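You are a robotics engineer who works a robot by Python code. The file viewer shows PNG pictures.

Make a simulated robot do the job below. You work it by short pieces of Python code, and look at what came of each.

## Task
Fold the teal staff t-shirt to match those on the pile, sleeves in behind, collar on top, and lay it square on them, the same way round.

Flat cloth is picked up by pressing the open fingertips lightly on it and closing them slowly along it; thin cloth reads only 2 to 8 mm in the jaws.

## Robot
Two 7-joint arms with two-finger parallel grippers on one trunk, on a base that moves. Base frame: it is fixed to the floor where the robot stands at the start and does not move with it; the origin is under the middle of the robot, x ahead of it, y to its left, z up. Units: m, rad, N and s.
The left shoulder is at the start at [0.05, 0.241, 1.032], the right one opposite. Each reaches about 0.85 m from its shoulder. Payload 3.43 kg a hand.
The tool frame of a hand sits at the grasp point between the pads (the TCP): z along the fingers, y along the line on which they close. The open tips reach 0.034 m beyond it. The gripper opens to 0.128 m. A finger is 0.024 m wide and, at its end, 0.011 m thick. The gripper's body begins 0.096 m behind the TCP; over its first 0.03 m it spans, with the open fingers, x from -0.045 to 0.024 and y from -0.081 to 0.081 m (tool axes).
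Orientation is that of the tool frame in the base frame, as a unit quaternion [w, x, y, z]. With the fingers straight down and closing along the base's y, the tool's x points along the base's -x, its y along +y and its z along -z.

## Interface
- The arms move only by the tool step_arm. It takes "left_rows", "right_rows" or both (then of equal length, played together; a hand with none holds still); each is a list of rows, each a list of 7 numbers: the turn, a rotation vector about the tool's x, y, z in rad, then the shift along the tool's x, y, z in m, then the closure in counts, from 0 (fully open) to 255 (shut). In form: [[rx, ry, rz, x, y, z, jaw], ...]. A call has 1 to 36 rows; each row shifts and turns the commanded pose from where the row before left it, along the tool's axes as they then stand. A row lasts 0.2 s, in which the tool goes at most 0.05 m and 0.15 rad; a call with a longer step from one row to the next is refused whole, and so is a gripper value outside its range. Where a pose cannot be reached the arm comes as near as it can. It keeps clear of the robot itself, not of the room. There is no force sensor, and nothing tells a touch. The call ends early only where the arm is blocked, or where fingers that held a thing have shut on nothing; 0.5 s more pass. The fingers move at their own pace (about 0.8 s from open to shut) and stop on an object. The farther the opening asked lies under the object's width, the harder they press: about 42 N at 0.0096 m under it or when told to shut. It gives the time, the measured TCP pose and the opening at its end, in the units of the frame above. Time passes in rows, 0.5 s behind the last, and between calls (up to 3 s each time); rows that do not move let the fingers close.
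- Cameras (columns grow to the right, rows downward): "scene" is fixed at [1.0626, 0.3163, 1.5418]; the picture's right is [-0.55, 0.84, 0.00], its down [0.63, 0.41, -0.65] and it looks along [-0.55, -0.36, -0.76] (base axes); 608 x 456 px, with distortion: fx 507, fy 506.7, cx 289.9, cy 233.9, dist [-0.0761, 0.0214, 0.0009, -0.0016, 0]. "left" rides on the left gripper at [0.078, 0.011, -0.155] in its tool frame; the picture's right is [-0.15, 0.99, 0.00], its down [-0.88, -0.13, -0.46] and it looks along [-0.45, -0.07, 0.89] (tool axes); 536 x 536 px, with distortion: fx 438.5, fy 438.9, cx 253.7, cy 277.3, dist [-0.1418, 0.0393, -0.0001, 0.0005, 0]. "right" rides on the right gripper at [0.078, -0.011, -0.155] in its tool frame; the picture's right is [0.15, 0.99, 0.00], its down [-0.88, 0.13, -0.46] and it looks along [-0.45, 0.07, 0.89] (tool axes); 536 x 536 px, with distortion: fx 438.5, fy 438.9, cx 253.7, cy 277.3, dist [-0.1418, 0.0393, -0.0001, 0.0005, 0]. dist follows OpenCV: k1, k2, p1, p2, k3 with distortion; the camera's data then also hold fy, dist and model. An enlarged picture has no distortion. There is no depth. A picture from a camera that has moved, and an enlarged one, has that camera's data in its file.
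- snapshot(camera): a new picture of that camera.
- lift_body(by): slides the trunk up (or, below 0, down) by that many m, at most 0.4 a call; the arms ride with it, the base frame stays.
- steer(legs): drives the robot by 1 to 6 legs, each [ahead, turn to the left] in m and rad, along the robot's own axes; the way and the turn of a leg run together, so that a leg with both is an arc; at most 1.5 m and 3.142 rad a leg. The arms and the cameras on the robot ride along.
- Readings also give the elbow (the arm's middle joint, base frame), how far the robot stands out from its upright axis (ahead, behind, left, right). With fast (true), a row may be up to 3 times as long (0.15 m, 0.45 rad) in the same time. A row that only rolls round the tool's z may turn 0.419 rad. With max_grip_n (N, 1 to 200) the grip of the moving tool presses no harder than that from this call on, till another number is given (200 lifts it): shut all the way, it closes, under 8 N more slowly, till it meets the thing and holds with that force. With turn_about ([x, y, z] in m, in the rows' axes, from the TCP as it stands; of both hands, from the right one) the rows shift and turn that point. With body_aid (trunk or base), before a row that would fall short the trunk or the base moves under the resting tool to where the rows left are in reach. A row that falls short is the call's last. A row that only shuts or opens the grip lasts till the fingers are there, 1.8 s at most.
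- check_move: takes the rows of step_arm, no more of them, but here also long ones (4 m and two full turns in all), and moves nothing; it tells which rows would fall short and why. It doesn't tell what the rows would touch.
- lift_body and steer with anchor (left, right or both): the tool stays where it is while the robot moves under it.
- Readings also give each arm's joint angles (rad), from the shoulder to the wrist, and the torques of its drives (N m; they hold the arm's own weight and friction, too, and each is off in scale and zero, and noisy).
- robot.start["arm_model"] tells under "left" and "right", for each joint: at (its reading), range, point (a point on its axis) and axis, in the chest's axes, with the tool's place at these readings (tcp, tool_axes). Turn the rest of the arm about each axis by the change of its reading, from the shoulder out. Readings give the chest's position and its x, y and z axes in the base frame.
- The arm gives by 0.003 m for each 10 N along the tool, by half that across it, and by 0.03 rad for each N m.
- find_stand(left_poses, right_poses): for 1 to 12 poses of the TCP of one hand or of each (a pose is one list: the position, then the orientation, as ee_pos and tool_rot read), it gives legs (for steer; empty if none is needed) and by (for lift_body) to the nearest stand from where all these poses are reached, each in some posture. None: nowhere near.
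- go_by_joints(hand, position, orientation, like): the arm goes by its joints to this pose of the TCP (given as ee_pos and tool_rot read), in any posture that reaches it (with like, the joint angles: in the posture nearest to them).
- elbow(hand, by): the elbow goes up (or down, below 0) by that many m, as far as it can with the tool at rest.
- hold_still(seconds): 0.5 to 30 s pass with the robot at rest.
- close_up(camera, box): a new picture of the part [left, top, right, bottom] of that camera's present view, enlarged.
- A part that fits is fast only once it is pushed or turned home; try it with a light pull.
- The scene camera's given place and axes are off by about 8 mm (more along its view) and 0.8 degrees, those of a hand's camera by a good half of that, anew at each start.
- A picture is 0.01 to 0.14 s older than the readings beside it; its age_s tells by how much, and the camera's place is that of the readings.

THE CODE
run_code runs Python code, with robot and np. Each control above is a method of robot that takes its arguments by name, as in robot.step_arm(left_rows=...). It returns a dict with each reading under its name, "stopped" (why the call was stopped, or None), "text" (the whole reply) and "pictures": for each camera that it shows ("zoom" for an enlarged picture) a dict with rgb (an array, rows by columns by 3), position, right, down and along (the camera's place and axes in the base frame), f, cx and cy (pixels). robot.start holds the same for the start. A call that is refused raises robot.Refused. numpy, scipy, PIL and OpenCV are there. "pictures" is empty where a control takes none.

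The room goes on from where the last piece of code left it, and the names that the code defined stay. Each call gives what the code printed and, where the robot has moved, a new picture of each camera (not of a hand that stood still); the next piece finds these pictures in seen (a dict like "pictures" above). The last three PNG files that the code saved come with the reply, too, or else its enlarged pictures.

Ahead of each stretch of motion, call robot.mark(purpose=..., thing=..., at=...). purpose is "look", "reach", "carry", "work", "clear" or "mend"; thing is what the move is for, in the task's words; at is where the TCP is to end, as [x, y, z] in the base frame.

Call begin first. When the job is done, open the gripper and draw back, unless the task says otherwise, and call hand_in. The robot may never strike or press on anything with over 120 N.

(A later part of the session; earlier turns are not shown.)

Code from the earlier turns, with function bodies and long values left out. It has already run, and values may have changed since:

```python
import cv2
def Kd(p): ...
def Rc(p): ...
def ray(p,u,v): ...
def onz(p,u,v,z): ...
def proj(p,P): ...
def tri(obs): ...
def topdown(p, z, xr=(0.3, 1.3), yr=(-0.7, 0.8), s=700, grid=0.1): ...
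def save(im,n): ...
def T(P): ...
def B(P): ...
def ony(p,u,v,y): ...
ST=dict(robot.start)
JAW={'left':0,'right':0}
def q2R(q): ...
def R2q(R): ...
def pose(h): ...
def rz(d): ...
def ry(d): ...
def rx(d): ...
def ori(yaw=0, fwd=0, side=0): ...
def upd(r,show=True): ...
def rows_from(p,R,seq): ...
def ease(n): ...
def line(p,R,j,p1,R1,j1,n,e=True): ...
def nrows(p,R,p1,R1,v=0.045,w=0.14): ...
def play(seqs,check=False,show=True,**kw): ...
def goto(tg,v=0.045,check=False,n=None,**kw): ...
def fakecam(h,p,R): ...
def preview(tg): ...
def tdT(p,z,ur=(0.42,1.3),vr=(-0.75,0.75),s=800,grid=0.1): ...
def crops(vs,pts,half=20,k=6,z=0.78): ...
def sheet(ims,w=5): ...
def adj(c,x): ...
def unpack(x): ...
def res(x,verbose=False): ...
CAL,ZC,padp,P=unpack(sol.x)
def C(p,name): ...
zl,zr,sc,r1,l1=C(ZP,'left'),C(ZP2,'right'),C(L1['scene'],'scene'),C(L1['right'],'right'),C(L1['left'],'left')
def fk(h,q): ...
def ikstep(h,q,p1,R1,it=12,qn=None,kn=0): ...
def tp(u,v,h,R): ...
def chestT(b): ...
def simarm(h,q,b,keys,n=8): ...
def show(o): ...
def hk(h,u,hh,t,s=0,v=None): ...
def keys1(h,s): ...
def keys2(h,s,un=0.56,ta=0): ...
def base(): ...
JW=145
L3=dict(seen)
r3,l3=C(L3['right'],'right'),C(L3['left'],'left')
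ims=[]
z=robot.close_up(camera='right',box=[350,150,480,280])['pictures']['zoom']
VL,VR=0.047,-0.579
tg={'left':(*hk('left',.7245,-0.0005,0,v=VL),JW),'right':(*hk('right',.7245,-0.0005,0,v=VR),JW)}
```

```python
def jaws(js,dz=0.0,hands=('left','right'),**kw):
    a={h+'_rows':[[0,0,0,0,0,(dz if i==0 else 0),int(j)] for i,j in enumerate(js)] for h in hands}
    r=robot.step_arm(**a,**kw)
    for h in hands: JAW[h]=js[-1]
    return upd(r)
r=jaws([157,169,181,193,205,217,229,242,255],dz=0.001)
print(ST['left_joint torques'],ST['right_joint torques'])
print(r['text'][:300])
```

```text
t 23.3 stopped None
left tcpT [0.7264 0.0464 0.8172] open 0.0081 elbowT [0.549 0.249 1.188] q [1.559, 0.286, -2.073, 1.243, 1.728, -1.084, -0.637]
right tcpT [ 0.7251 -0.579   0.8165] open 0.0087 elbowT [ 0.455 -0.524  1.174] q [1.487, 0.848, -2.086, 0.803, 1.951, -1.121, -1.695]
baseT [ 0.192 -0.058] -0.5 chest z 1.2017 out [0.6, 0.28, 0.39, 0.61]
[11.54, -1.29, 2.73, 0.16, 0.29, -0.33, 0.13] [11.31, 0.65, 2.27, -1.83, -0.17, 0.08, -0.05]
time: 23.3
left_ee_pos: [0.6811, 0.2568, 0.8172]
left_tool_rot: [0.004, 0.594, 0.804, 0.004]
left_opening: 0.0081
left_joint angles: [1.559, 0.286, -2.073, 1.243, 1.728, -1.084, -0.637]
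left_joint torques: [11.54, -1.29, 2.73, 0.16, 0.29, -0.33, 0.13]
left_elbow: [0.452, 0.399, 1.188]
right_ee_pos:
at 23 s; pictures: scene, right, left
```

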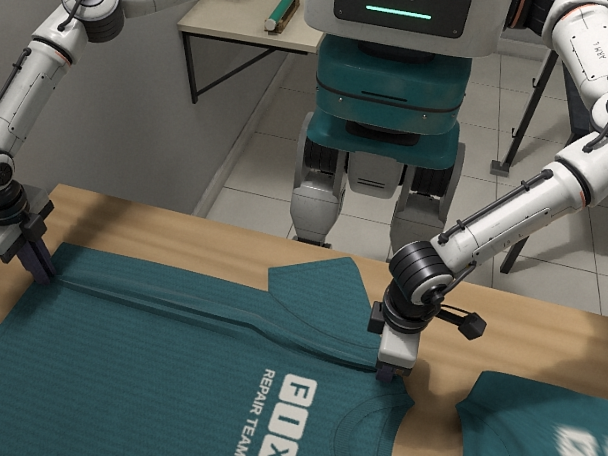

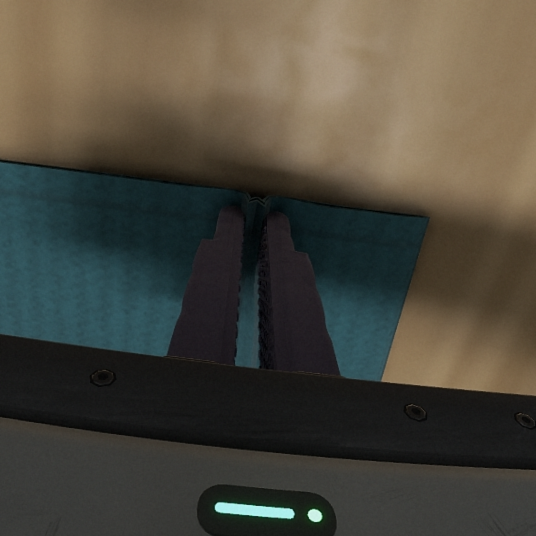

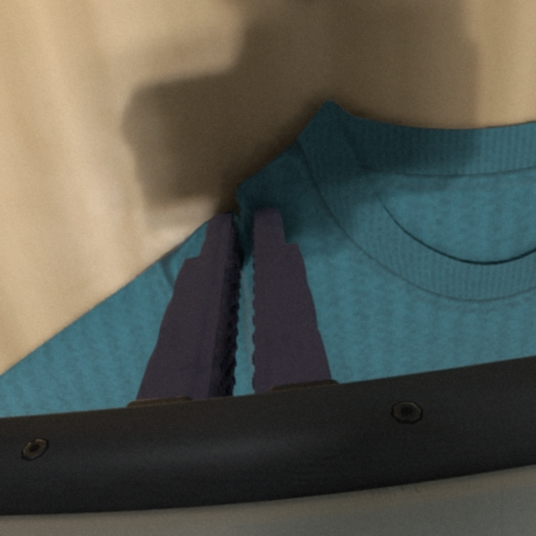

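```python
z=robot.close_up(camera='right',box=[205,160,305,260])['pictures']['zoom'];save(z['rgb'],'c2.png')
CMD={h:(tg[h][0]-np.array([0,0,0.001]),tg[h][1]) for h in tg}
def cpose(h): return CMD.get(h) or pose(h)
def play(seqs,check=False,show=True,**kw):
    a={h+'_rows':rows_from(*cpose(h),s) for h,s in seqs.items()}
    if check: return robot.check_move(**a)['text']
    r=robot.step_arm(**a,**kw)
    for h,s in seqs.items():
        JAW[h]=s[-1][2];CMD[h]=s[-1][:2] if not r['stopped'] else None
    upd(r,show)
    if show: print('cmd-meas',{h:T(cpose(h)[0]-pose(h)[0]).round(4) for h in seqs})
    return r
def goto(tg,v=0.045,check=False,n=None,**kw):
    n=n or max(nrows(*cpose(h),t[0],t[1],v) for h,t in tg.items())
    return play({h:line(*cpose(h),JAW[h],t[0],t[1],t[2] if len(t)>2 else JAW[h],n) for h,t in tg.items()},check,**kw)
from scipy.interpolate import PchipInterpolator
def curve(W,n,w=None,e=True):
    # W: rows of parameters; returns n samples along a smooth curve by arc length of the first columns
    W=np.array(W,float);d=np.r_[0,np.cumsum(np.linalg.norm(np.diff(W*(w if w is not None else 1),axis=0),axis=1))];d/=d[-1]
    return PchipInterpolator(d,W,axis=0)(ease(n) if e else np.arange(1,n+1)/n)
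def sideseq(W,n,jaw=255):
    # columns: u,height,tilt,spread
    S_=curve(W,n,np.array([1,1,0.001,0]))
    return {'left':[(*hk('left',u,hh,t,v=VL+s/2),jaw) for u,hh,t,s in S_],'right':[(*hk('right',u,hh,t,v=VR-s/2),jaw) for u,hh,t,s in S_]}
sq=sideseq([[.7245,-0.0015,0,0],[.728,0.05,2,0.003],[.76,0.17,10,0.006],[.81,0.26,18,0.006]],14)
print(play(sq,check=True))
```

```text
every row is in reach
at 23 s; pictures: scene, c2.png
```

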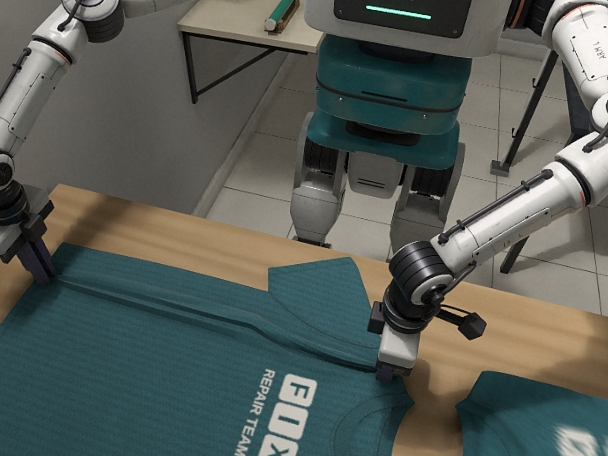

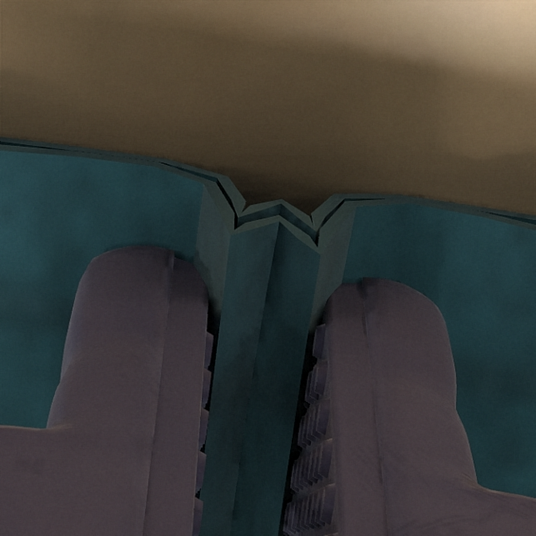

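```python
robot.mark(purpose='work',thing='teal staff t-shirt: fold the near side and sleeve in behind',at=[float(x) for x in hk('left',.585,.015,30,v=VL)[0]])
r=play(sq)
```

```text
t 26.6 stopped None
left tcpT [0.7995 0.0499 1.0723] open 0.0041 elbowT [0.521 0.268 1.317] q [1.993, 0.353, -1.943, 1.314, 1.763, -1.279, -0.653]
right tcpT [ 0.798  -0.5815  1.0736] open 0.0084 elbowT [ 0.428 -0.539  1.271] q [1.963, 0.923, -1.984, 0.895, 1.838, -1.326, -1.653]
baseT [ 0.192 -0.058] -0.5 chest z 1.2016 out [0.64, 0.28, 0.4, 0.62]
cmd-meas {'left': array([-0.    ,  0.0001,  0.    ]), 'right': array([ 0.0014, -0.0005, -0.0013])}
at 27 s; pictures: scene, right, left
```

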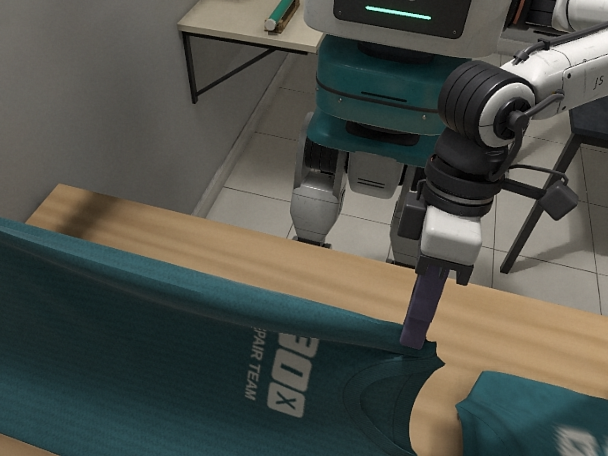

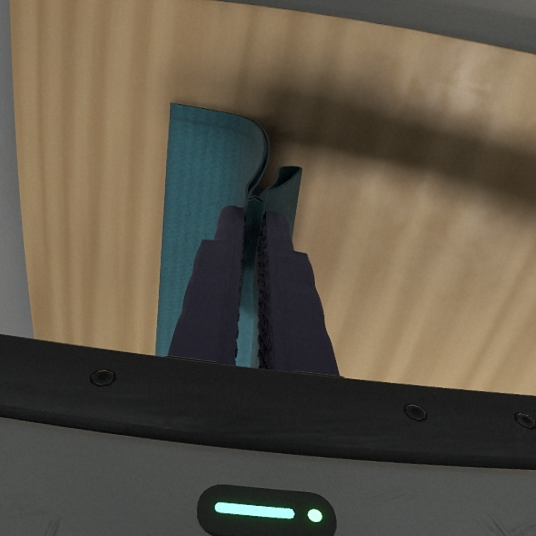

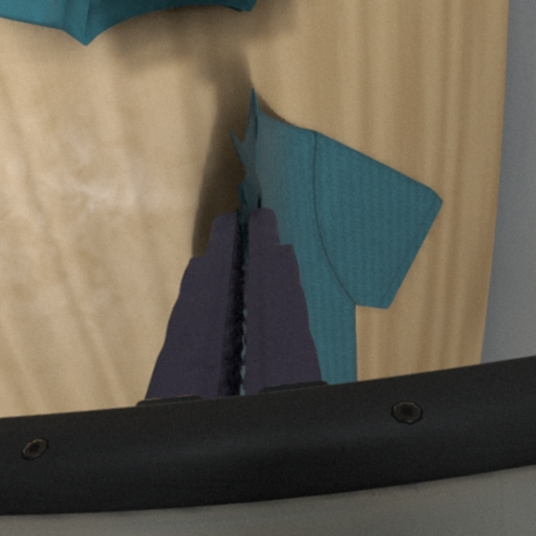

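```python
L4=dict(seen)
def zoom(cam,box,name=None,gain=1.0):
    z=robot.close_up(camera=cam,box=box)['pictures']['zoom']
    if name: save(np.clip(255*(z['rgb']/255.)**(1/gain),0,255).astype(np.uint8),name)
    return C(z,cam)
a=zoom('left',[160,70,340,250],'c1.png',1.4);b=zoom('scene',[330,290,490,456],'c2.png',1.4);c=zoom('right',[160,90,340,270],'c3.png',1.4)
r4,l4=C(L4['right'],'right'),C(L4['left'],'left')
print('hemF',T(onz(r4,171,102,ZC)).round(3),'far sleeve tip',T(onz(l4,443,200,ZC)).round(3),'slLoF',T(onz(l4,388,308,ZC)).round(3),'armF',T(onz(l4,356,305,ZC)).round(3),'shF',T(onz(l4,316,131,ZC)).round(3))
```

```text
hemF [ 0.99  -0.601  0.784] far sleeve tip [ 1.13  -0.071  0.784] slLoF [ 1.045 -0.203  0.784] armF [ 0.997 -0.182  0.784] shF [0.964 0.043 0.784]
at 27 s; pictures: c1.png, c2.png, c3.png
```

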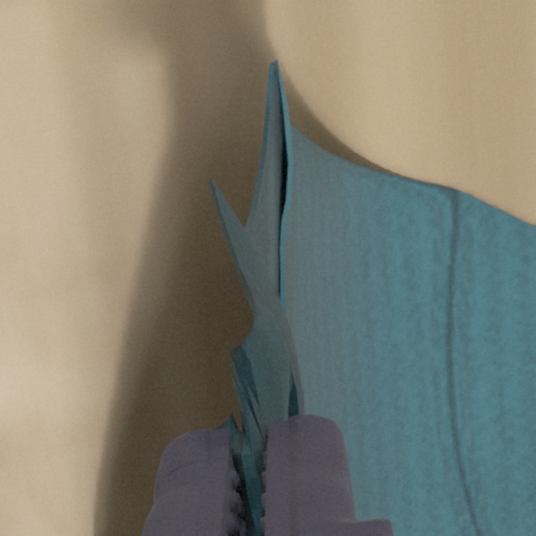

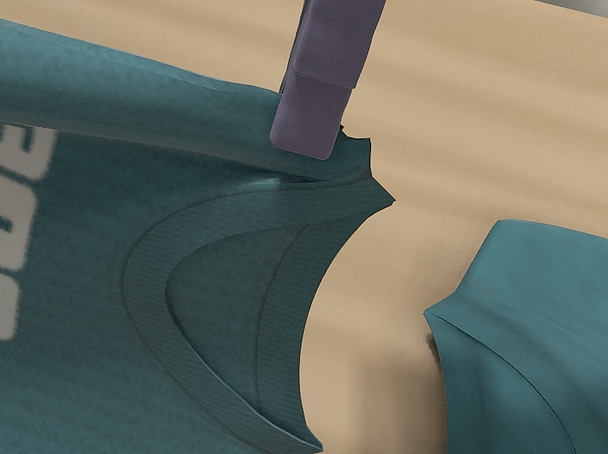

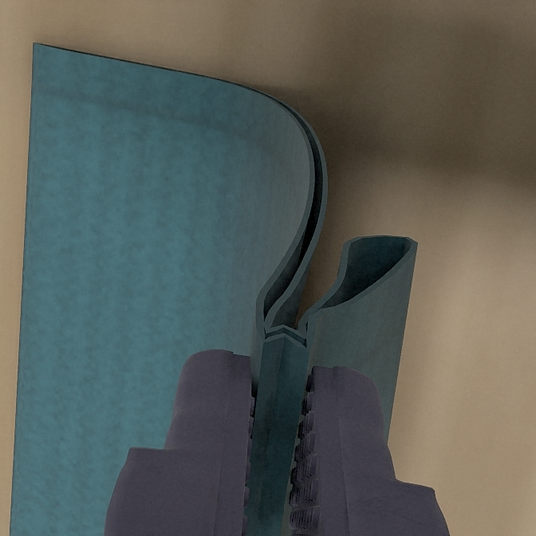

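```python
sq=sideseq([[.81,0.26,18,0.006],[.795,0.228,19,0.006],[.69,0.125,25,0.007],[.60,0.038,30,0.007],[.568,0.015,32,0.007]],18)
t=play(sq,check=True);print(t)
if t.startswith('every'): r=play(sq)
```

```text
every row is in reach
t 31.6 stopped None
left tcpT [0.5501 0.0508 0.8242] open 0.0041 elbowT [0.535 0.291 1.168] q [1.497, 0.422, -2.264, 2.306, 0.497, -1.415, 0.641]
right tcpT [ 0.5495 -0.5819  0.824 ] open 0.0081 elbowT [ 0.174 -0.604  1.189] q [1.58, 1.831, -2.194, 1.932, 1.129, -0.457, -1.255]
baseT [ 0.192 -0.058] -0.5 chest z 1.2017 out [0.41, 0.28, 0.42, 0.62]
cmd-meas {'left': array([-0.0001, -0.0003, -0.0004]), 'right': array([ 0.0005, -0.0006, -0.0002])}
at 32 s; pictures: scene, right, left
```

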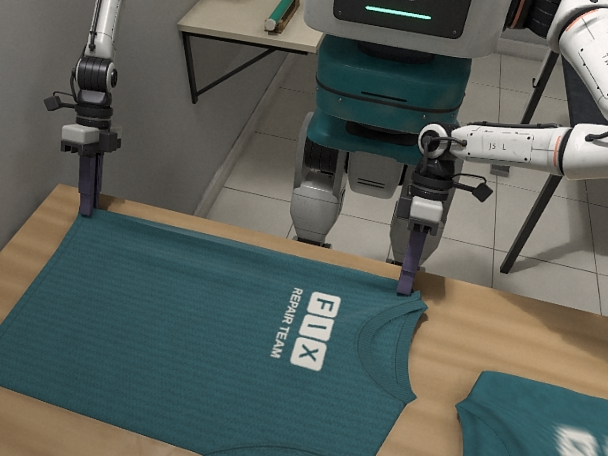

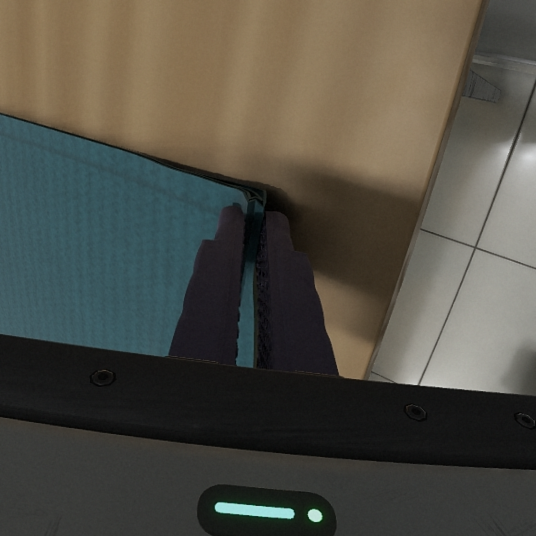

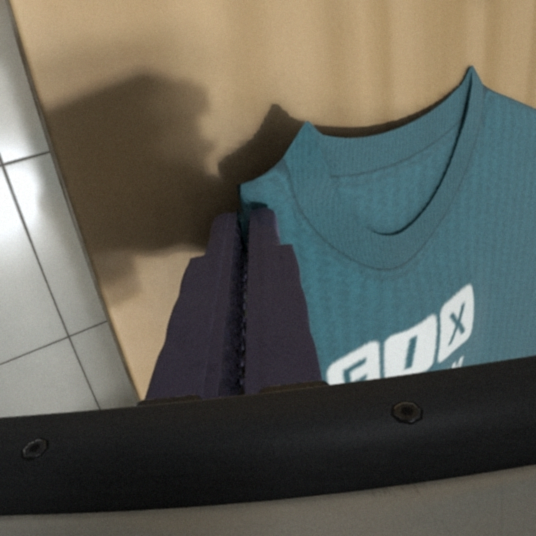

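```python
L5=dict(seen)
save(tdT(C(L5['scene'],'scene'),0.786,ur=(0.45,1.1),vr=(-0.7,0.3),s=1100,grid=0.05),'td1.png')
a=zoom('left',[190,90,370,270],None);c=zoom('right',[110,110,310,310],None)
def g(im,k=1.4): return np.clip(255*(im/255.)**(1/k),0,255).astype(np.uint8)
save(np.hstack([g(a['rgb']),g(c['rgb'])]),'c1.png')
b=zoom('scene',[200,200,460,400],'c2.png',1.3)
```

```text
at 32 s; pictures: td1.png, c1.png, c2.png
```

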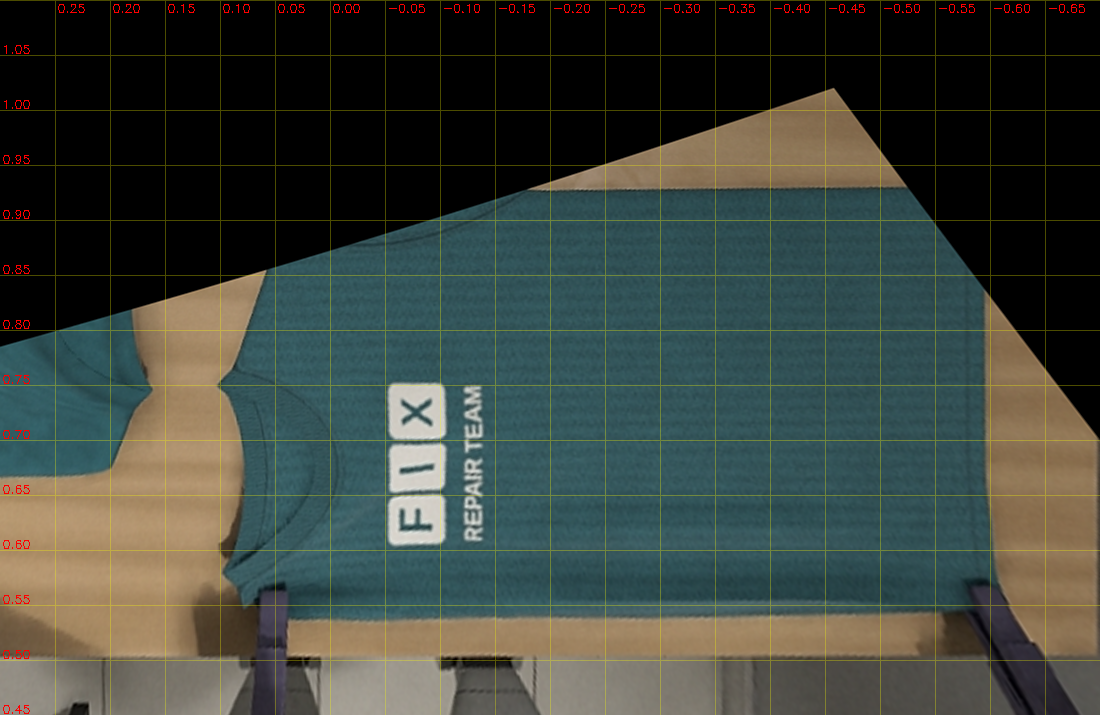

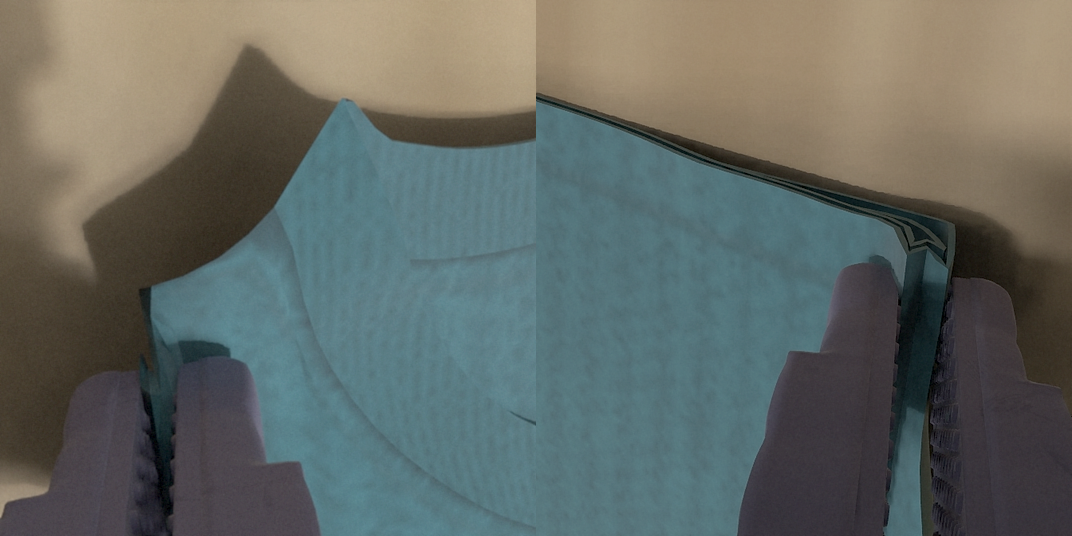

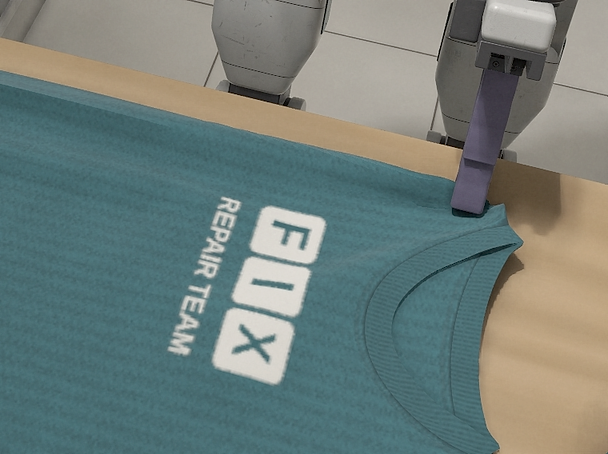

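```python
def onsym(p,u,v,off=0):
    o,w=ray(p,u,v);c=np.array(ST['chest position']);A=np.array(ST['chest axes']);X=o+w*((c-o)@A[1]+off)/(w@A[1]);return np.r_[(X-c)@A[0],X[2]]
s5=C(L5['scene'],'scene')
print([onsym(s5,*uv).round(3) for uv in[(378,153),(371,183),(378,118),(396,18)]],[onsym(s5,*uv,0.125).round(3) for uv in[(420,215),(412,255)]])
def relseq(h,keys):
    v=VL+0.0035 if h=='left' else VR-0.0035
    return [(*hk(h,u,hh,t,v=v),j) for u,hh,t,j in keys]
K=[(.568,.0155,32,215),(.568,.017,32,205),(.568,.019,32,200),(.566,.023,31,195),(.564,.034,29,190),(.565,.052,25,180)]
S_=curve([[.565,.052,25,180],[.59,.085,17,165],[.65,.095,6,150],[.70,.085,0,145]],7,np.array([1,1,0,0]),e=False)
K+=[tuple(x) for x in S_]
sq={h:relseq(h,K) for h in('left','right')}
t=play(sq,check=True);print(t)
if t.startswith('every'):
    robot.mark(purpose='clear',thing='teal staff t-shirt, near side fold',at=[float(x) for x in sq['left'][-1][0]])
    r=play(sq)
```

```text
[array([0.032, 0.808]), array([0.074, 0.755]), array([0.183, 1.009]), array([0.167, 1.183])] [array([0.054, 0.672]), array([0.18 , 0.672])]
every row is in reach
t 35.5 stopped None
left tcpT [0.6997 0.0506 0.8992] open 0.0552 elbowT [0.537 0.286 1.227] q [1.681, 0.414, -1.948, 1.482, 1.707, -1.251, -0.538]
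right tcpT [ 0.6994 -0.5819  0.9001] open 0.0552 elbowT [ 0.407 -0.564  1.203] q [1.614, 1.058, -1.887, 1.098, 1.716, -1.333, -1.564]
baseT [ 0.192 -0.058] -0.5 chest z 1.2022 out [0.58, 0.28, 0.42, 0.62]
cmd-meas {'left': array([ 0.0003, -0.0001, -0.0002]), 'right': array([ 0.0006, -0.0006, -0.0011])}
at 36 s; pictures: scene, right, left
```

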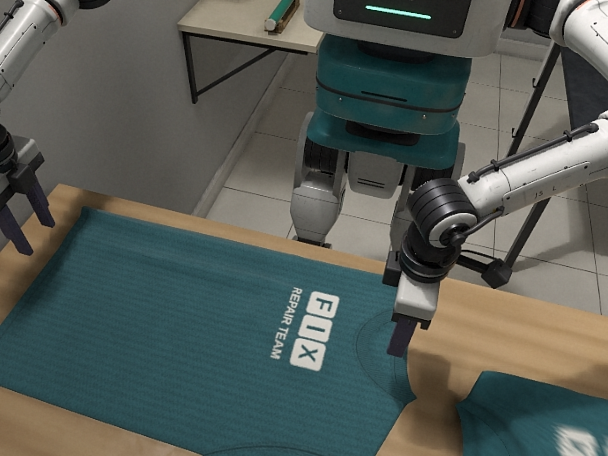

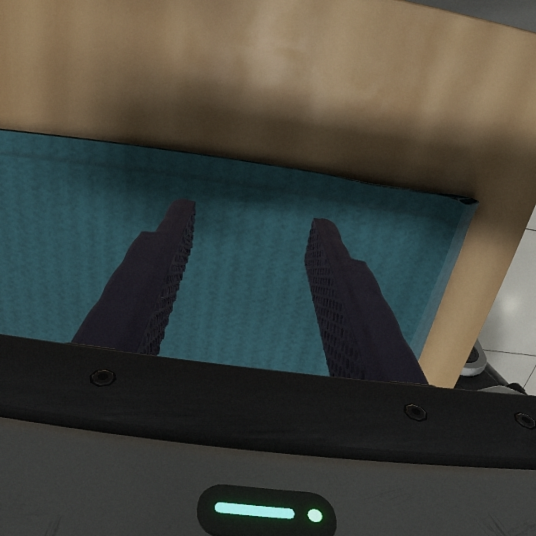

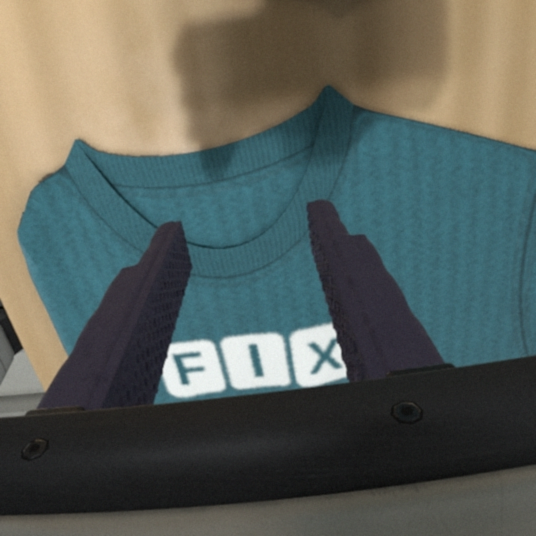

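```python
L6=dict(seen);s6,l6,r6=C(L6['scene'],'scene'),C(L6['left'],'left'),C(L6['right'],'right')
save(np.vstack([tdT(s6,0.787,ur=(0.48,1.0),vr=(-0.7,0.3),s=1100,grid=0.05),np.hstack([tdT(l6,0.787,ur=(0.48,1.0),vr=(-0.2,0.3),s=1100,grid=0.05),tdT(r6,0.787,ur=(0.48,1.0),vr=(-0.7,-0.2),s=1100,grid=0.05)])]),'td1.png')
c=zoom('right',[340,130,500,290],None);a=zoom('left',[0,120,160,280],None)
save(np.hstack([g(a['rgb']),g(c['rgb'])]),'c1.png')
print('hem fold corner',T(tri([(r6,477,202),(s6,83,208)])[0]).round(4),tri([(r6,477,202),(s6,83,208)])[1])
print('neckF',T(tri([(l6,328,85),(s6,417,399)])[0]).round(4))
```

```text
Traceback (most recent call last):
  File "code30", line 3, in <module>
    save(np.vstack([tdT(s6,0.787,ur=(0.48,1.0),vr=(-0.7,0.3),s=1100,grid=0.05),np.hstack([tdT(l6,0.787,ur=(0.48,1.0),vr=(-0.2,0.3),s=1100,grid=0.05),tdT(r6,0.787,ur=(0.48,1.0),vr=(-0.7,-0.2),s=1100,grid=0.05)])]),'td1.png')
         ~~~~~~~~~^^^^^^^^^^^^^^^^^^^^^^^^^^^^^^^^^^^^^^^^^^^^^^^^^^^^^^^^^^^^^^^^^^^^^^^^^^^^^^^^^^^^^^^^^^^^^^^^^^^^^^^^^^^^^^^^^^^^^^^^^^^^^^^^^^^^^^^^^^^^^^^^^^^^^^^^^^^^^^^^^^^^^^^^^^^^^^^^^^^^^^^^^^^^^^^^^^
ValueError: all the input array dimensions except for the concatenation axis must match exactly, but along dimension 1, the array at index 0 has size 1100 and the array at index 1 has size 1099
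at 36 s; pictures: none, as the robot has not moved
```

```python
def vst(ims):
    w=max(i.shape[1] for i in ims);return np.vstack([np.pad(i,((0,0),(0,w-i.shape[1]),(0,0))) for i in ims])
save(vst([tdT(s6,0.787,ur=(0.48,1.0),vr=(-0.7,0.3),s=1100,grid=0.05),np.hstack([tdT(l6,0.787,ur=(0.48,1.0),vr=(-0.2,0.3),s=1100,grid=0.05),tdT(r6,0.787,ur=(0.48,1.0),vr=(-0.7,-0.2),s=1100,grid=0.05)])]),'td1.png')
c=zoom('right',[340,130,500,290],None);a=zoom('left',[0,120,160,280],None)
save(np.hstack([g(a['rgb']),g(c['rgb'])]),'c1.png')
print('hem fold corner',T(tri([(r6,477,202),(s6,83,208)])[0]).round(4),tri([(r6,477,202),(s6,83,208)])[1])
print('neckF',T(tri([(l6,328,85),(s6,417,399)])[0]).round(4))
```

```text
hem fold corner [ 0.5554 -0.5994  0.7948] [0.0035, 0.0035]
neckF [0.7535 0.1035 0.788 ]
at 36 s; pictures: td1.png, c1.png
```

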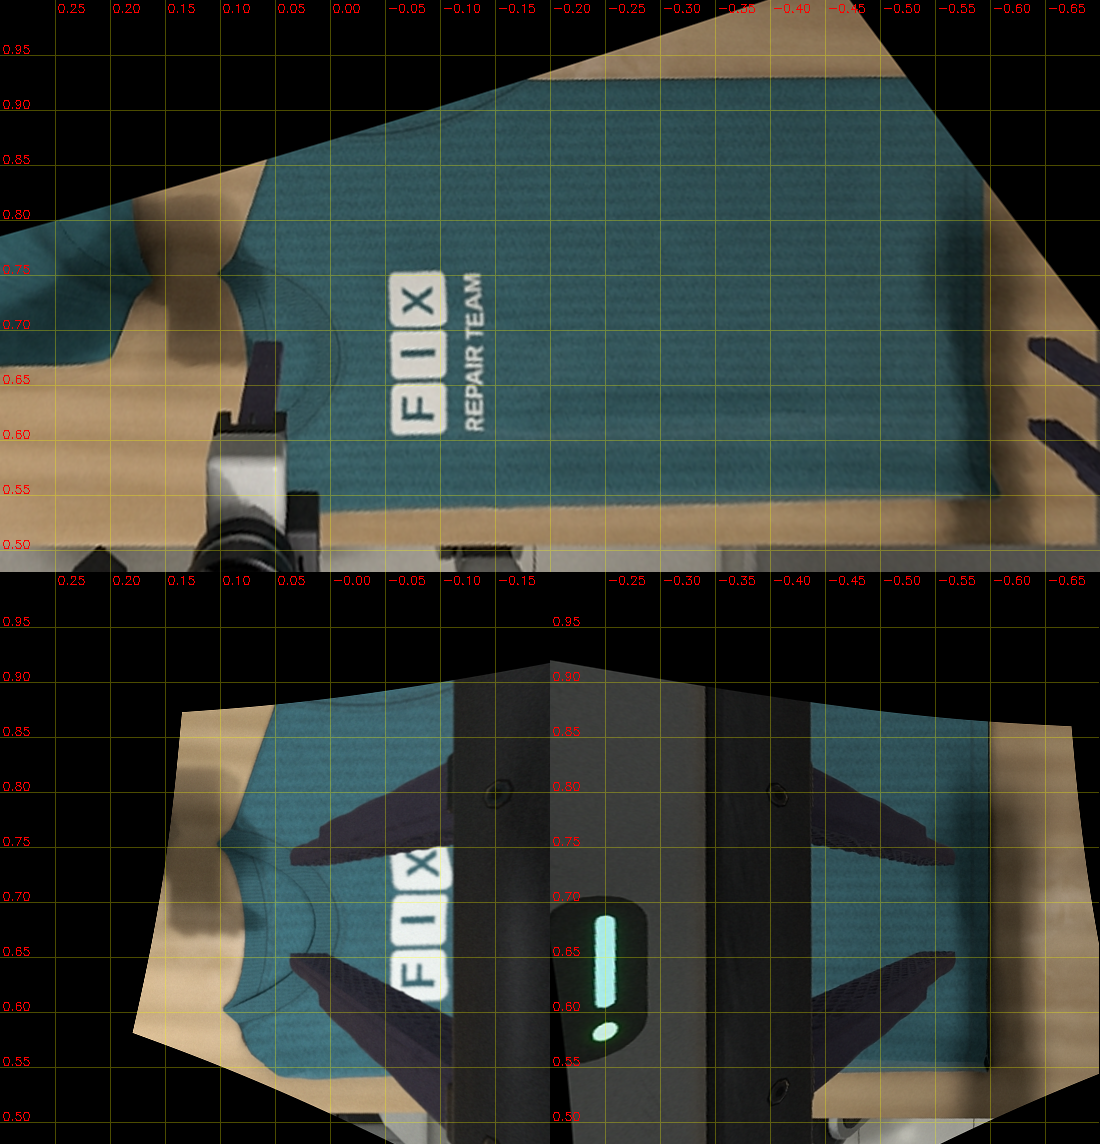

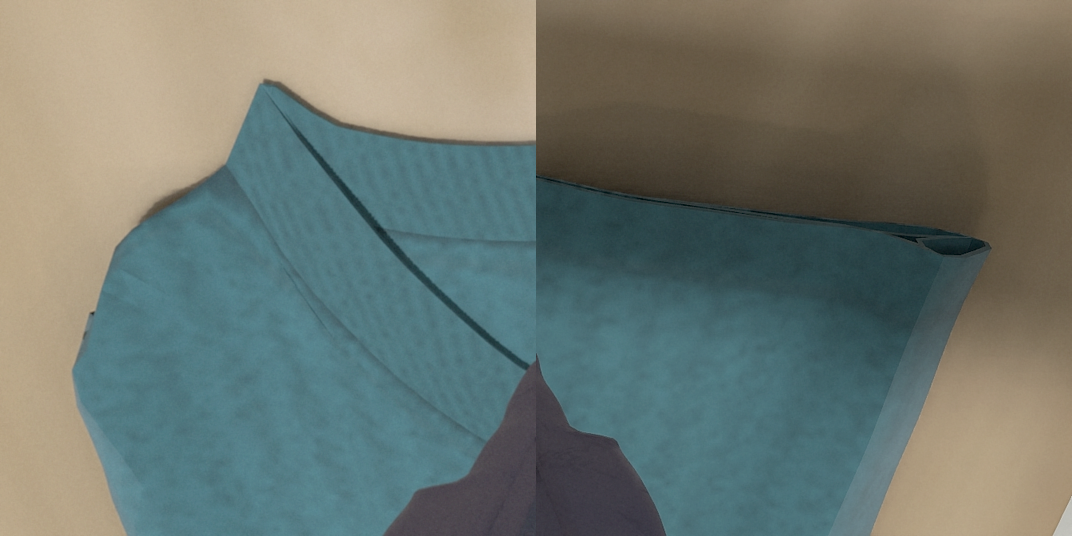

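```python
b=base()
for du in(0.11,0.125):
  b2=(b[0]+du,b[1],b[2],b[3])
  for ta,te in((-8,-15),(-15,-22)):
    print(du,ta,te)
    for h in('left','right'):
        ks=[hk(h,.8175,0,0),hk(h,.795,0,0),hk(h,.70,.16,ta/2),hk(h,.572,.25,ta),hk(h,.70,.12,(ta+te)/2),hk(h,.798,.016,te),hk(h,.79,.07,te/2)]
        o=simarm(h,ST[h+'_joint angles'],b2,ks)
        print(' ',h,'e%.3f'%max(k['e'] for k in o),'marg',np.round([k['marg'] for k in o],2),'q4',np.round([k['q'][3] for k in o],2),'ch%.2f'%min(k['ch'] for k in o),'vmin%.3f'%min(k['vmin'] for k in o))
```

```text
0.11 -8 -15
  left e0.000 marg [0.56 0.54 0.55 0.27 0.31 0.62 0.62] q4 [1.34 1.45 1.91 2.24 1.75 1.05 1.39] ch0.12 vmin0.050
  right e0.000 marg [0.67 0.65 0.39 0.   0.05 0.32 0.44] q4 [0.92 1.07 1.57 1.89 1.41 0.43 0.99] ch0.29 vmin-0.614
0.11 -15 -22
  left e0.000 marg [0.56 0.54 0.55 0.37 0.42 0.49 0.51] q4 [1.34 1.45 1.84 2.14 1.61 0.77 1.29] ch0.12 vmin0.050
  right e0.109 marg [0.67 0.65 0.35 0.01 0.05 0.02 0.02] q4 [0.92 1.07 1.5  1.8  1.25 1.16 1.09] ch0.30 vmin-0.613
0.125 -8 -15
  left e0.000 marg [0.55 0.53 0.54 0.22 0.26 0.61 0.61] q4 [1.41 1.52 1.96 2.29 1.82 1.15 1.46] ch0.10 vmin0.050
  right e0.000 marg [0.66 0.64 0.38 0.03 0.08 0.29 0.4 ] q4 [1.02 1.15 1.62 1.93 1.48 0.64 1.08] ch0.30 vmin-0.614
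0.125 -15 -22
  left e0.000 marg [0.55 0.53 0.54 0.32 0.36 0.52 0.54] q4 [1.41 1.52 1.9  2.19 1.68 0.9  1.38] ch0.11 vmin0.050
  right e0.091 marg [0.66 0.64 0.34 0.01 0.   0.   0.  ] q4 [1.02 1.15 1.56 1.84 1.33 1.14 1.07] ch0.29 vmin-0.614
at 36 s; pictures: none, as the robot has not moved
```

```python
UL,UR=0.8155,0.820
robot.mark(purpose='reach',thing='teal staff t-shirt, far side fold at shoulder and hem',at=[float(x) for x in hk('left',UL,0,0,v=VL)[0]])
r=upd(robot.steer(legs=[[0.125,0.0]]));CMD={}
if not r['stopped']:
    r=goto({'left':(*hk('left',UL,.02,0,v=VL),JW),'right':(*hk('right',UR,.02,0,v=VR-0.002),JW)},n=4)
    L7=dict(seen)
    def foot(pics,z=0.783):
        ims=[]
        for h in('left','right'):
            c=C(pics[h],h);im=g(c['rgb'],1.2).copy();p,R=pose(h);w=ST[h+'_opening']/2
            for s in(-1,1):
                P=np.array([p+R@np.array([a*0.012,s*(w+b*0.011),0.034]) for a,b in[(-1,0),(1,0),(1,1),(-1,1)]]);P[:,2]=z
                cv2.polylines(im,[proj(c,P).astype(np.int32)],True,(255,255,0),1)
            ims.append(im)
        save(np.hstack(ims),'c1.png')
    foot(r['pictures'])
```

```text
t 37.2 stopped None
left tcpT [0.8185 0.0494 0.8994] open 0.0552 elbowT [0.656 0.286 1.227] q [1.682, 0.415, -1.95, 1.485, 1.705, -1.25, -0.534]
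right tcpT [ 0.8183 -0.584   0.8996] open 0.0552 elbowT [ 0.526 -0.564  1.203] q [1.613, 1.059, -1.887, 1.098, 1.714, -1.332, -1.564]
baseT [ 0.311 -0.06 ] -0.7 chest z 1.2021 out [0.58, 0.28, 0.42, 0.62]
t 38.6 stopped None
left tcpT [0.8157 0.0468 0.8339] open 0.0552 elbowT [0.661 0.276 1.189] q [1.553, 0.38, -1.979, 1.426, 1.616, -1.159, -0.524]
right tcpT [ 0.8207 -0.5807  0.8342] open 0.0552 elbowT [ 0.541 -0.553  1.174] q [1.45, 0.997, -1.864, 0.997, 1.74, -1.208, -1.604]
baseT [ 0.312 -0.06 ] -0.7 chest z 1.2021 out [0.58, 0.28, 0.41, 0.62]
cmd-meas {'left': array([-0.0002,  0.0002,  0.0001]), 'right': array([-0.0007, -0.0003, -0.0002])}
Traceback (most recent call last):
  File "code33", line 17, in <module>
    foot(r['pictures'])
    ~~~~^^^^^^^^^^^^^^^
  File "code33", line 11, in foot
    c=C(pics[h],h);im=g(c['rgb'],1.2).copy();p,R=pose(h);w=ST[h+'_opening']/2
        ~~~~^^^
KeyError: 'left'
at 39 s; pictures: scene, right, left
```

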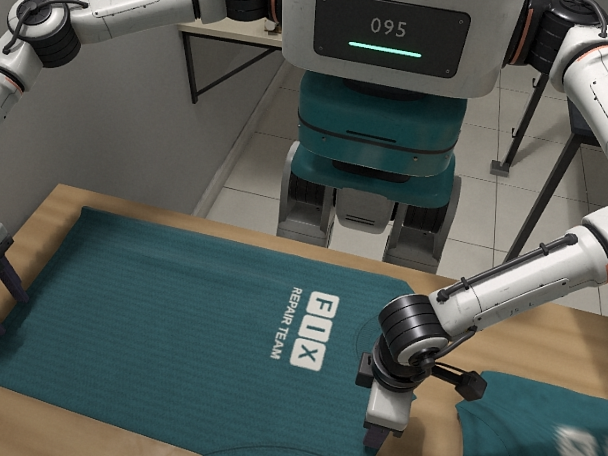

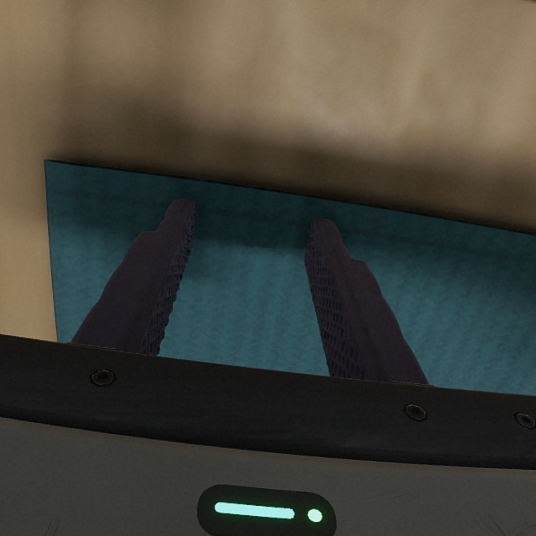

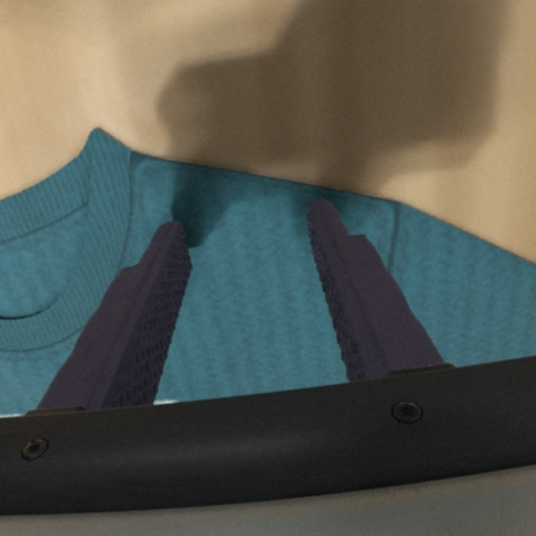

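```python
L7=dict(seen);foot(L7)
l7,r7=C(L7['left'],'left'),C(L7['right'],'right')
print('hemF',T(onz(r7,45,160,0.7825)).round(4),'neckF',T(onz(l7,96,127,0.784)).round(4),'shF',T(onz(l7,399,203,0.783)).round(4))
```

```text
hemF [ 0.9275 -0.597   0.7825] neckF [0.7559 0.1027 0.784 ] shF [0.89   0.0453 0.783 ]
at 39 s; pictures: c1.png
```

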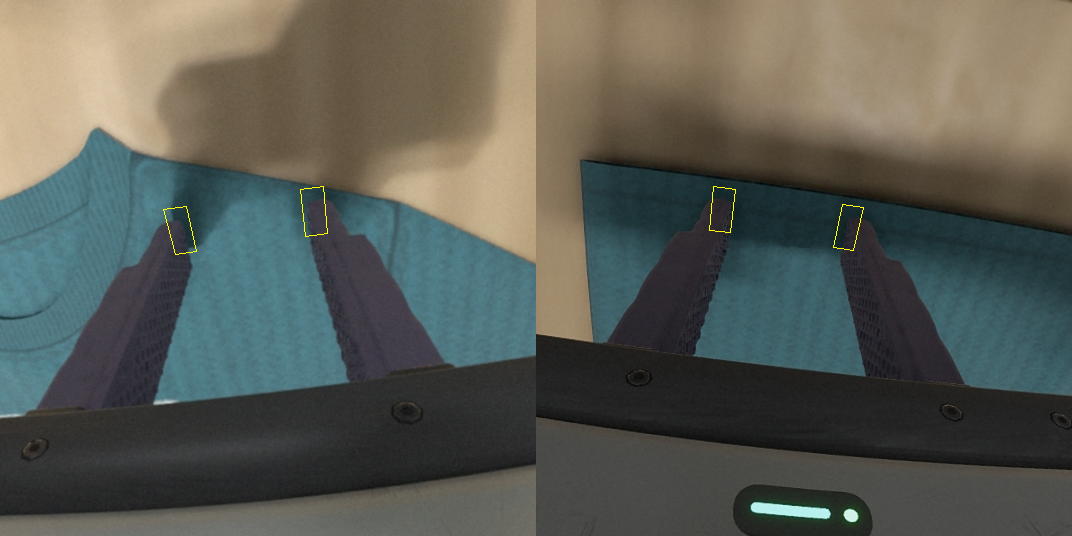

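```python
UL,UR=0.8165,0.8175;VL,VR=0.045,-0.580
sq={}
for h,U,V in(('left',UL,VL),('right',UR,VR)):
    s=line(*cpose(h),JW,*hk(h,U,-0.0012,0,v=V),JW,4)
    s.append((*hk(h,U,-0.0015,0,v=V),JW))
    js=[154,163,172,181,190,199,208,217,226,236,255,255,255];prev=JW
    for i,j in enumerate(js):
        s.append((*hk(h,U-(min(prev,239)-JW)*0.00025,-0.0015+1e-4*(i%2),0,v=V),j));prev=j
    sq[h]=s
r=play(sq);print(ST['left_joint torques'],ST['right_joint torques'])
a=zoom('left',[190,150,310,270],None);c=zoom('right',[200,150,320,270],None);save(np.hstack([g(a['rgb']),g(c['rgb'])]),'c1.png')
```

```text
t 43.1 stopped None
left tcpT [0.7964 0.044  0.8171] open 0.0043 elbowT [0.66  0.277 1.186] q [1.539, 0.387, -2.018, 1.492, 1.569, -1.107, -0.445]
right tcpT [ 0.7969 -0.5795  0.8166] open 0.0042 elbowT [ 0.521 -0.566  1.174] q [1.433, 1.066, -1.895, 1.115, 1.719, -1.134, -1.553]
baseT [ 0.312 -0.06 ] -0.7 chest z 1.2036 out [0.55, 0.28, 0.41, 0.62]
cmd-meas {'left': array([-0.0034,  0.001 , -0.0046]), 'right': array([-0.0029, -0.0005, -0.0041])}
[10.78, -1.23, 2.19, 1.11, 0.49, -0.66, 0.08] [8.78, 2.61, 1.99, -0.87, -0.3, -0.58, -0.02]
at 43 s; pictures: scene, right, left, c1.png
```

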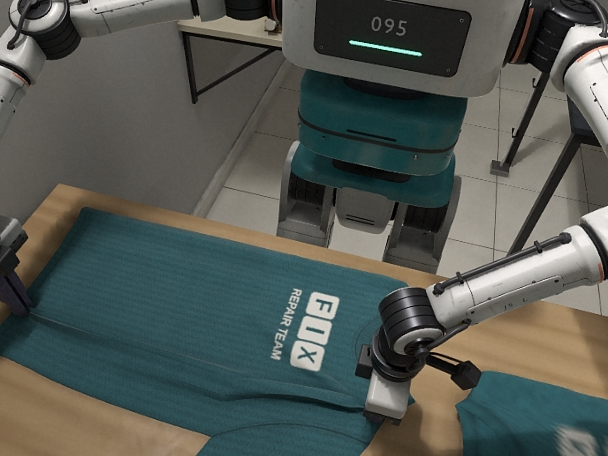

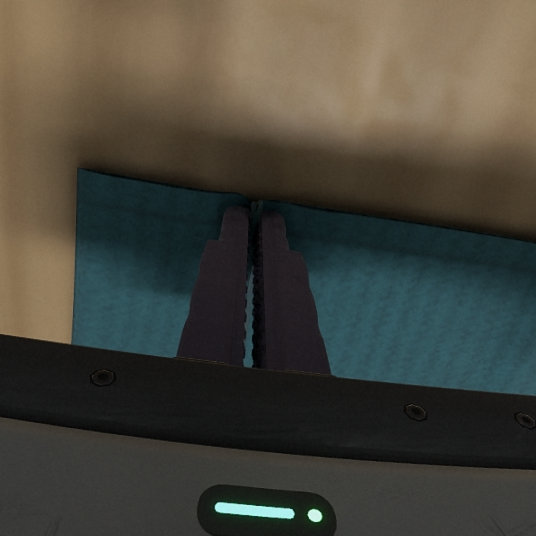

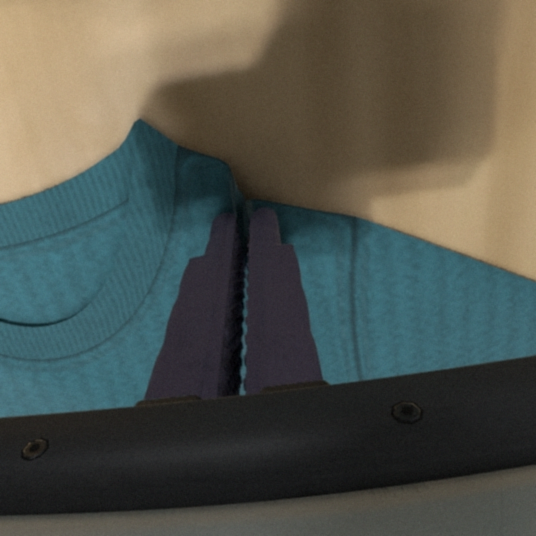

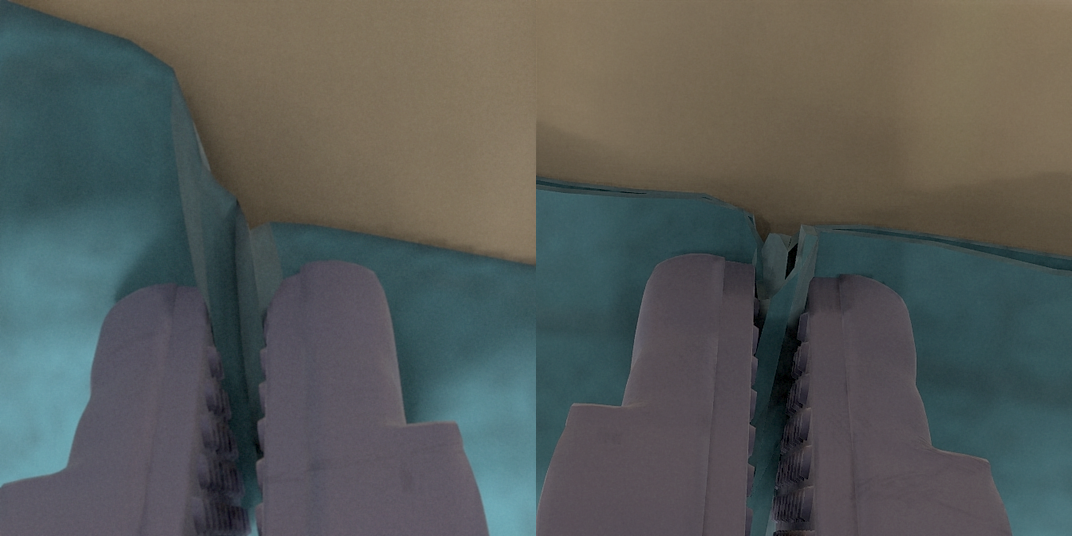

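```python
sq=sideseq([[.7935,-0.0015,0,0],[.778,0.05,0,0.003],[.70,0.165,-3,0.006],[.615,0.23,-6,0.007],[.575,0.248,-8,0.007]],18)
t=play(sq,check=True);print(t)
if t.startswith('every'):
    robot.mark(purpose='work',thing='teal staff t-shirt: fold the far side and sleeve in behind',at=[float(x) for x in hk('left',.798,.016,-15,v=VL)[0]])
    r=play(sq)
```

```text
every row is in reach
t 48.0 stopped None
left tcpT [0.5805 0.0482 1.0619] open 0.0043 elbowT [0.597 0.348 1.326] q [2.075, 0.641, -1.719, 2.265, 2.122, -1.44, -0.009]
right tcpT [ 0.5809 -0.5834  1.0616] open 0.0042 elbowT [ 0.328 -0.611  1.206] q [1.648, 1.73, -1.335, 1.888, 1.689, -2.004, -1.4]
baseT [ 0.312 -0.06 ] -0.7 chest z 1.2031 out [0.36, 0.28, 0.47, 0.62]
cmd-meas {'left': array([-0.0007,  0.0003, -0.0002]), 'right': array([-0.0012, -0.0001,  0.0001])}
at 48 s; pictures: scene, right, left
```

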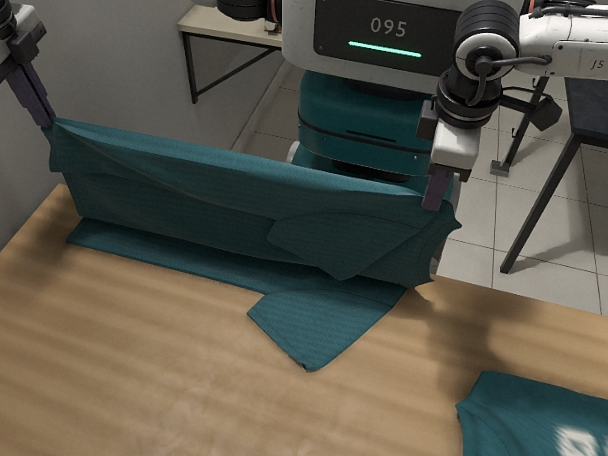

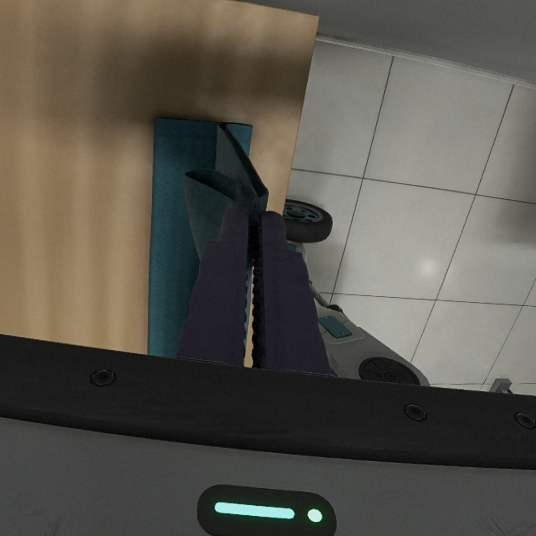

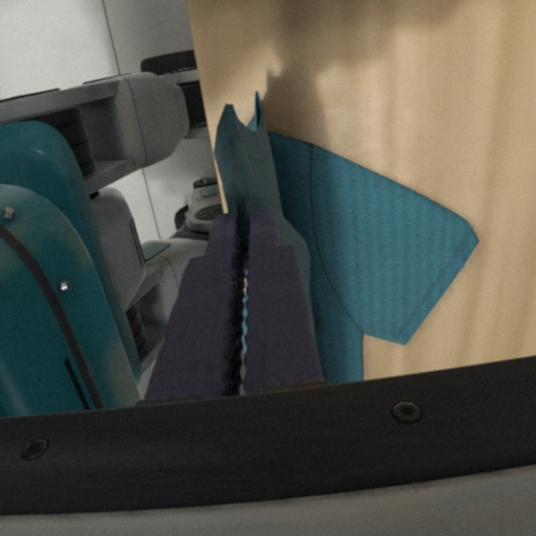

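```python
L8=dict(seen);s8,l8,r8=C(L8['scene'],'scene'),C(L8['left'],'left'),C(L8['right'],'right')
def onv(p,u,v,vv):
    o,w=ray(p,u,v);o,w=T(o),T(w);return o+w*(vv-o[1])/w[1]
print('tip',onv(s8,341,279,-0.066).round(3),'slLo',onv(s8,266,238,-0.2).round(3),'arm',onv(s8,277,219,-0.182).round(3),'hemF',onv(s8,49,170,-0.597).round(3))
print('near flap',[T(onz(s8,*uv,0.783)).round(3) for uv in[(66,240),(266,295),(247,314),(310,372)]],T(onz(r8,155,117,0.783)).round(3),T(onz(l8,479,241,0.783)).round(3))
b=zoom('scene',[200,130,480,390],'c2.png',1.4);a=zoom('scene',[20,90,280,300],'c1.png',1.4);c=zoom('right',[130,90,310,270],'c3.png',1.6)
```

```text
tip [ 0.525 -0.066  0.728] slLo [ 0.577 -0.2    0.864] arm [ 0.57  -0.182  0.912] hemF [ 0.599 -0.597  0.933]
near flap [array([ 0.636, -0.593,  0.783]), array([ 0.638, -0.181,  0.783]), array([ 0.685, -0.2  ,  0.783]), array([ 0.756, -0.067,  0.783])] [ 0.638 -0.593  0.783] [ 0.761 -0.076  0.783]
at 50 s; pictures: c2.png, c1.png, c3.png
```

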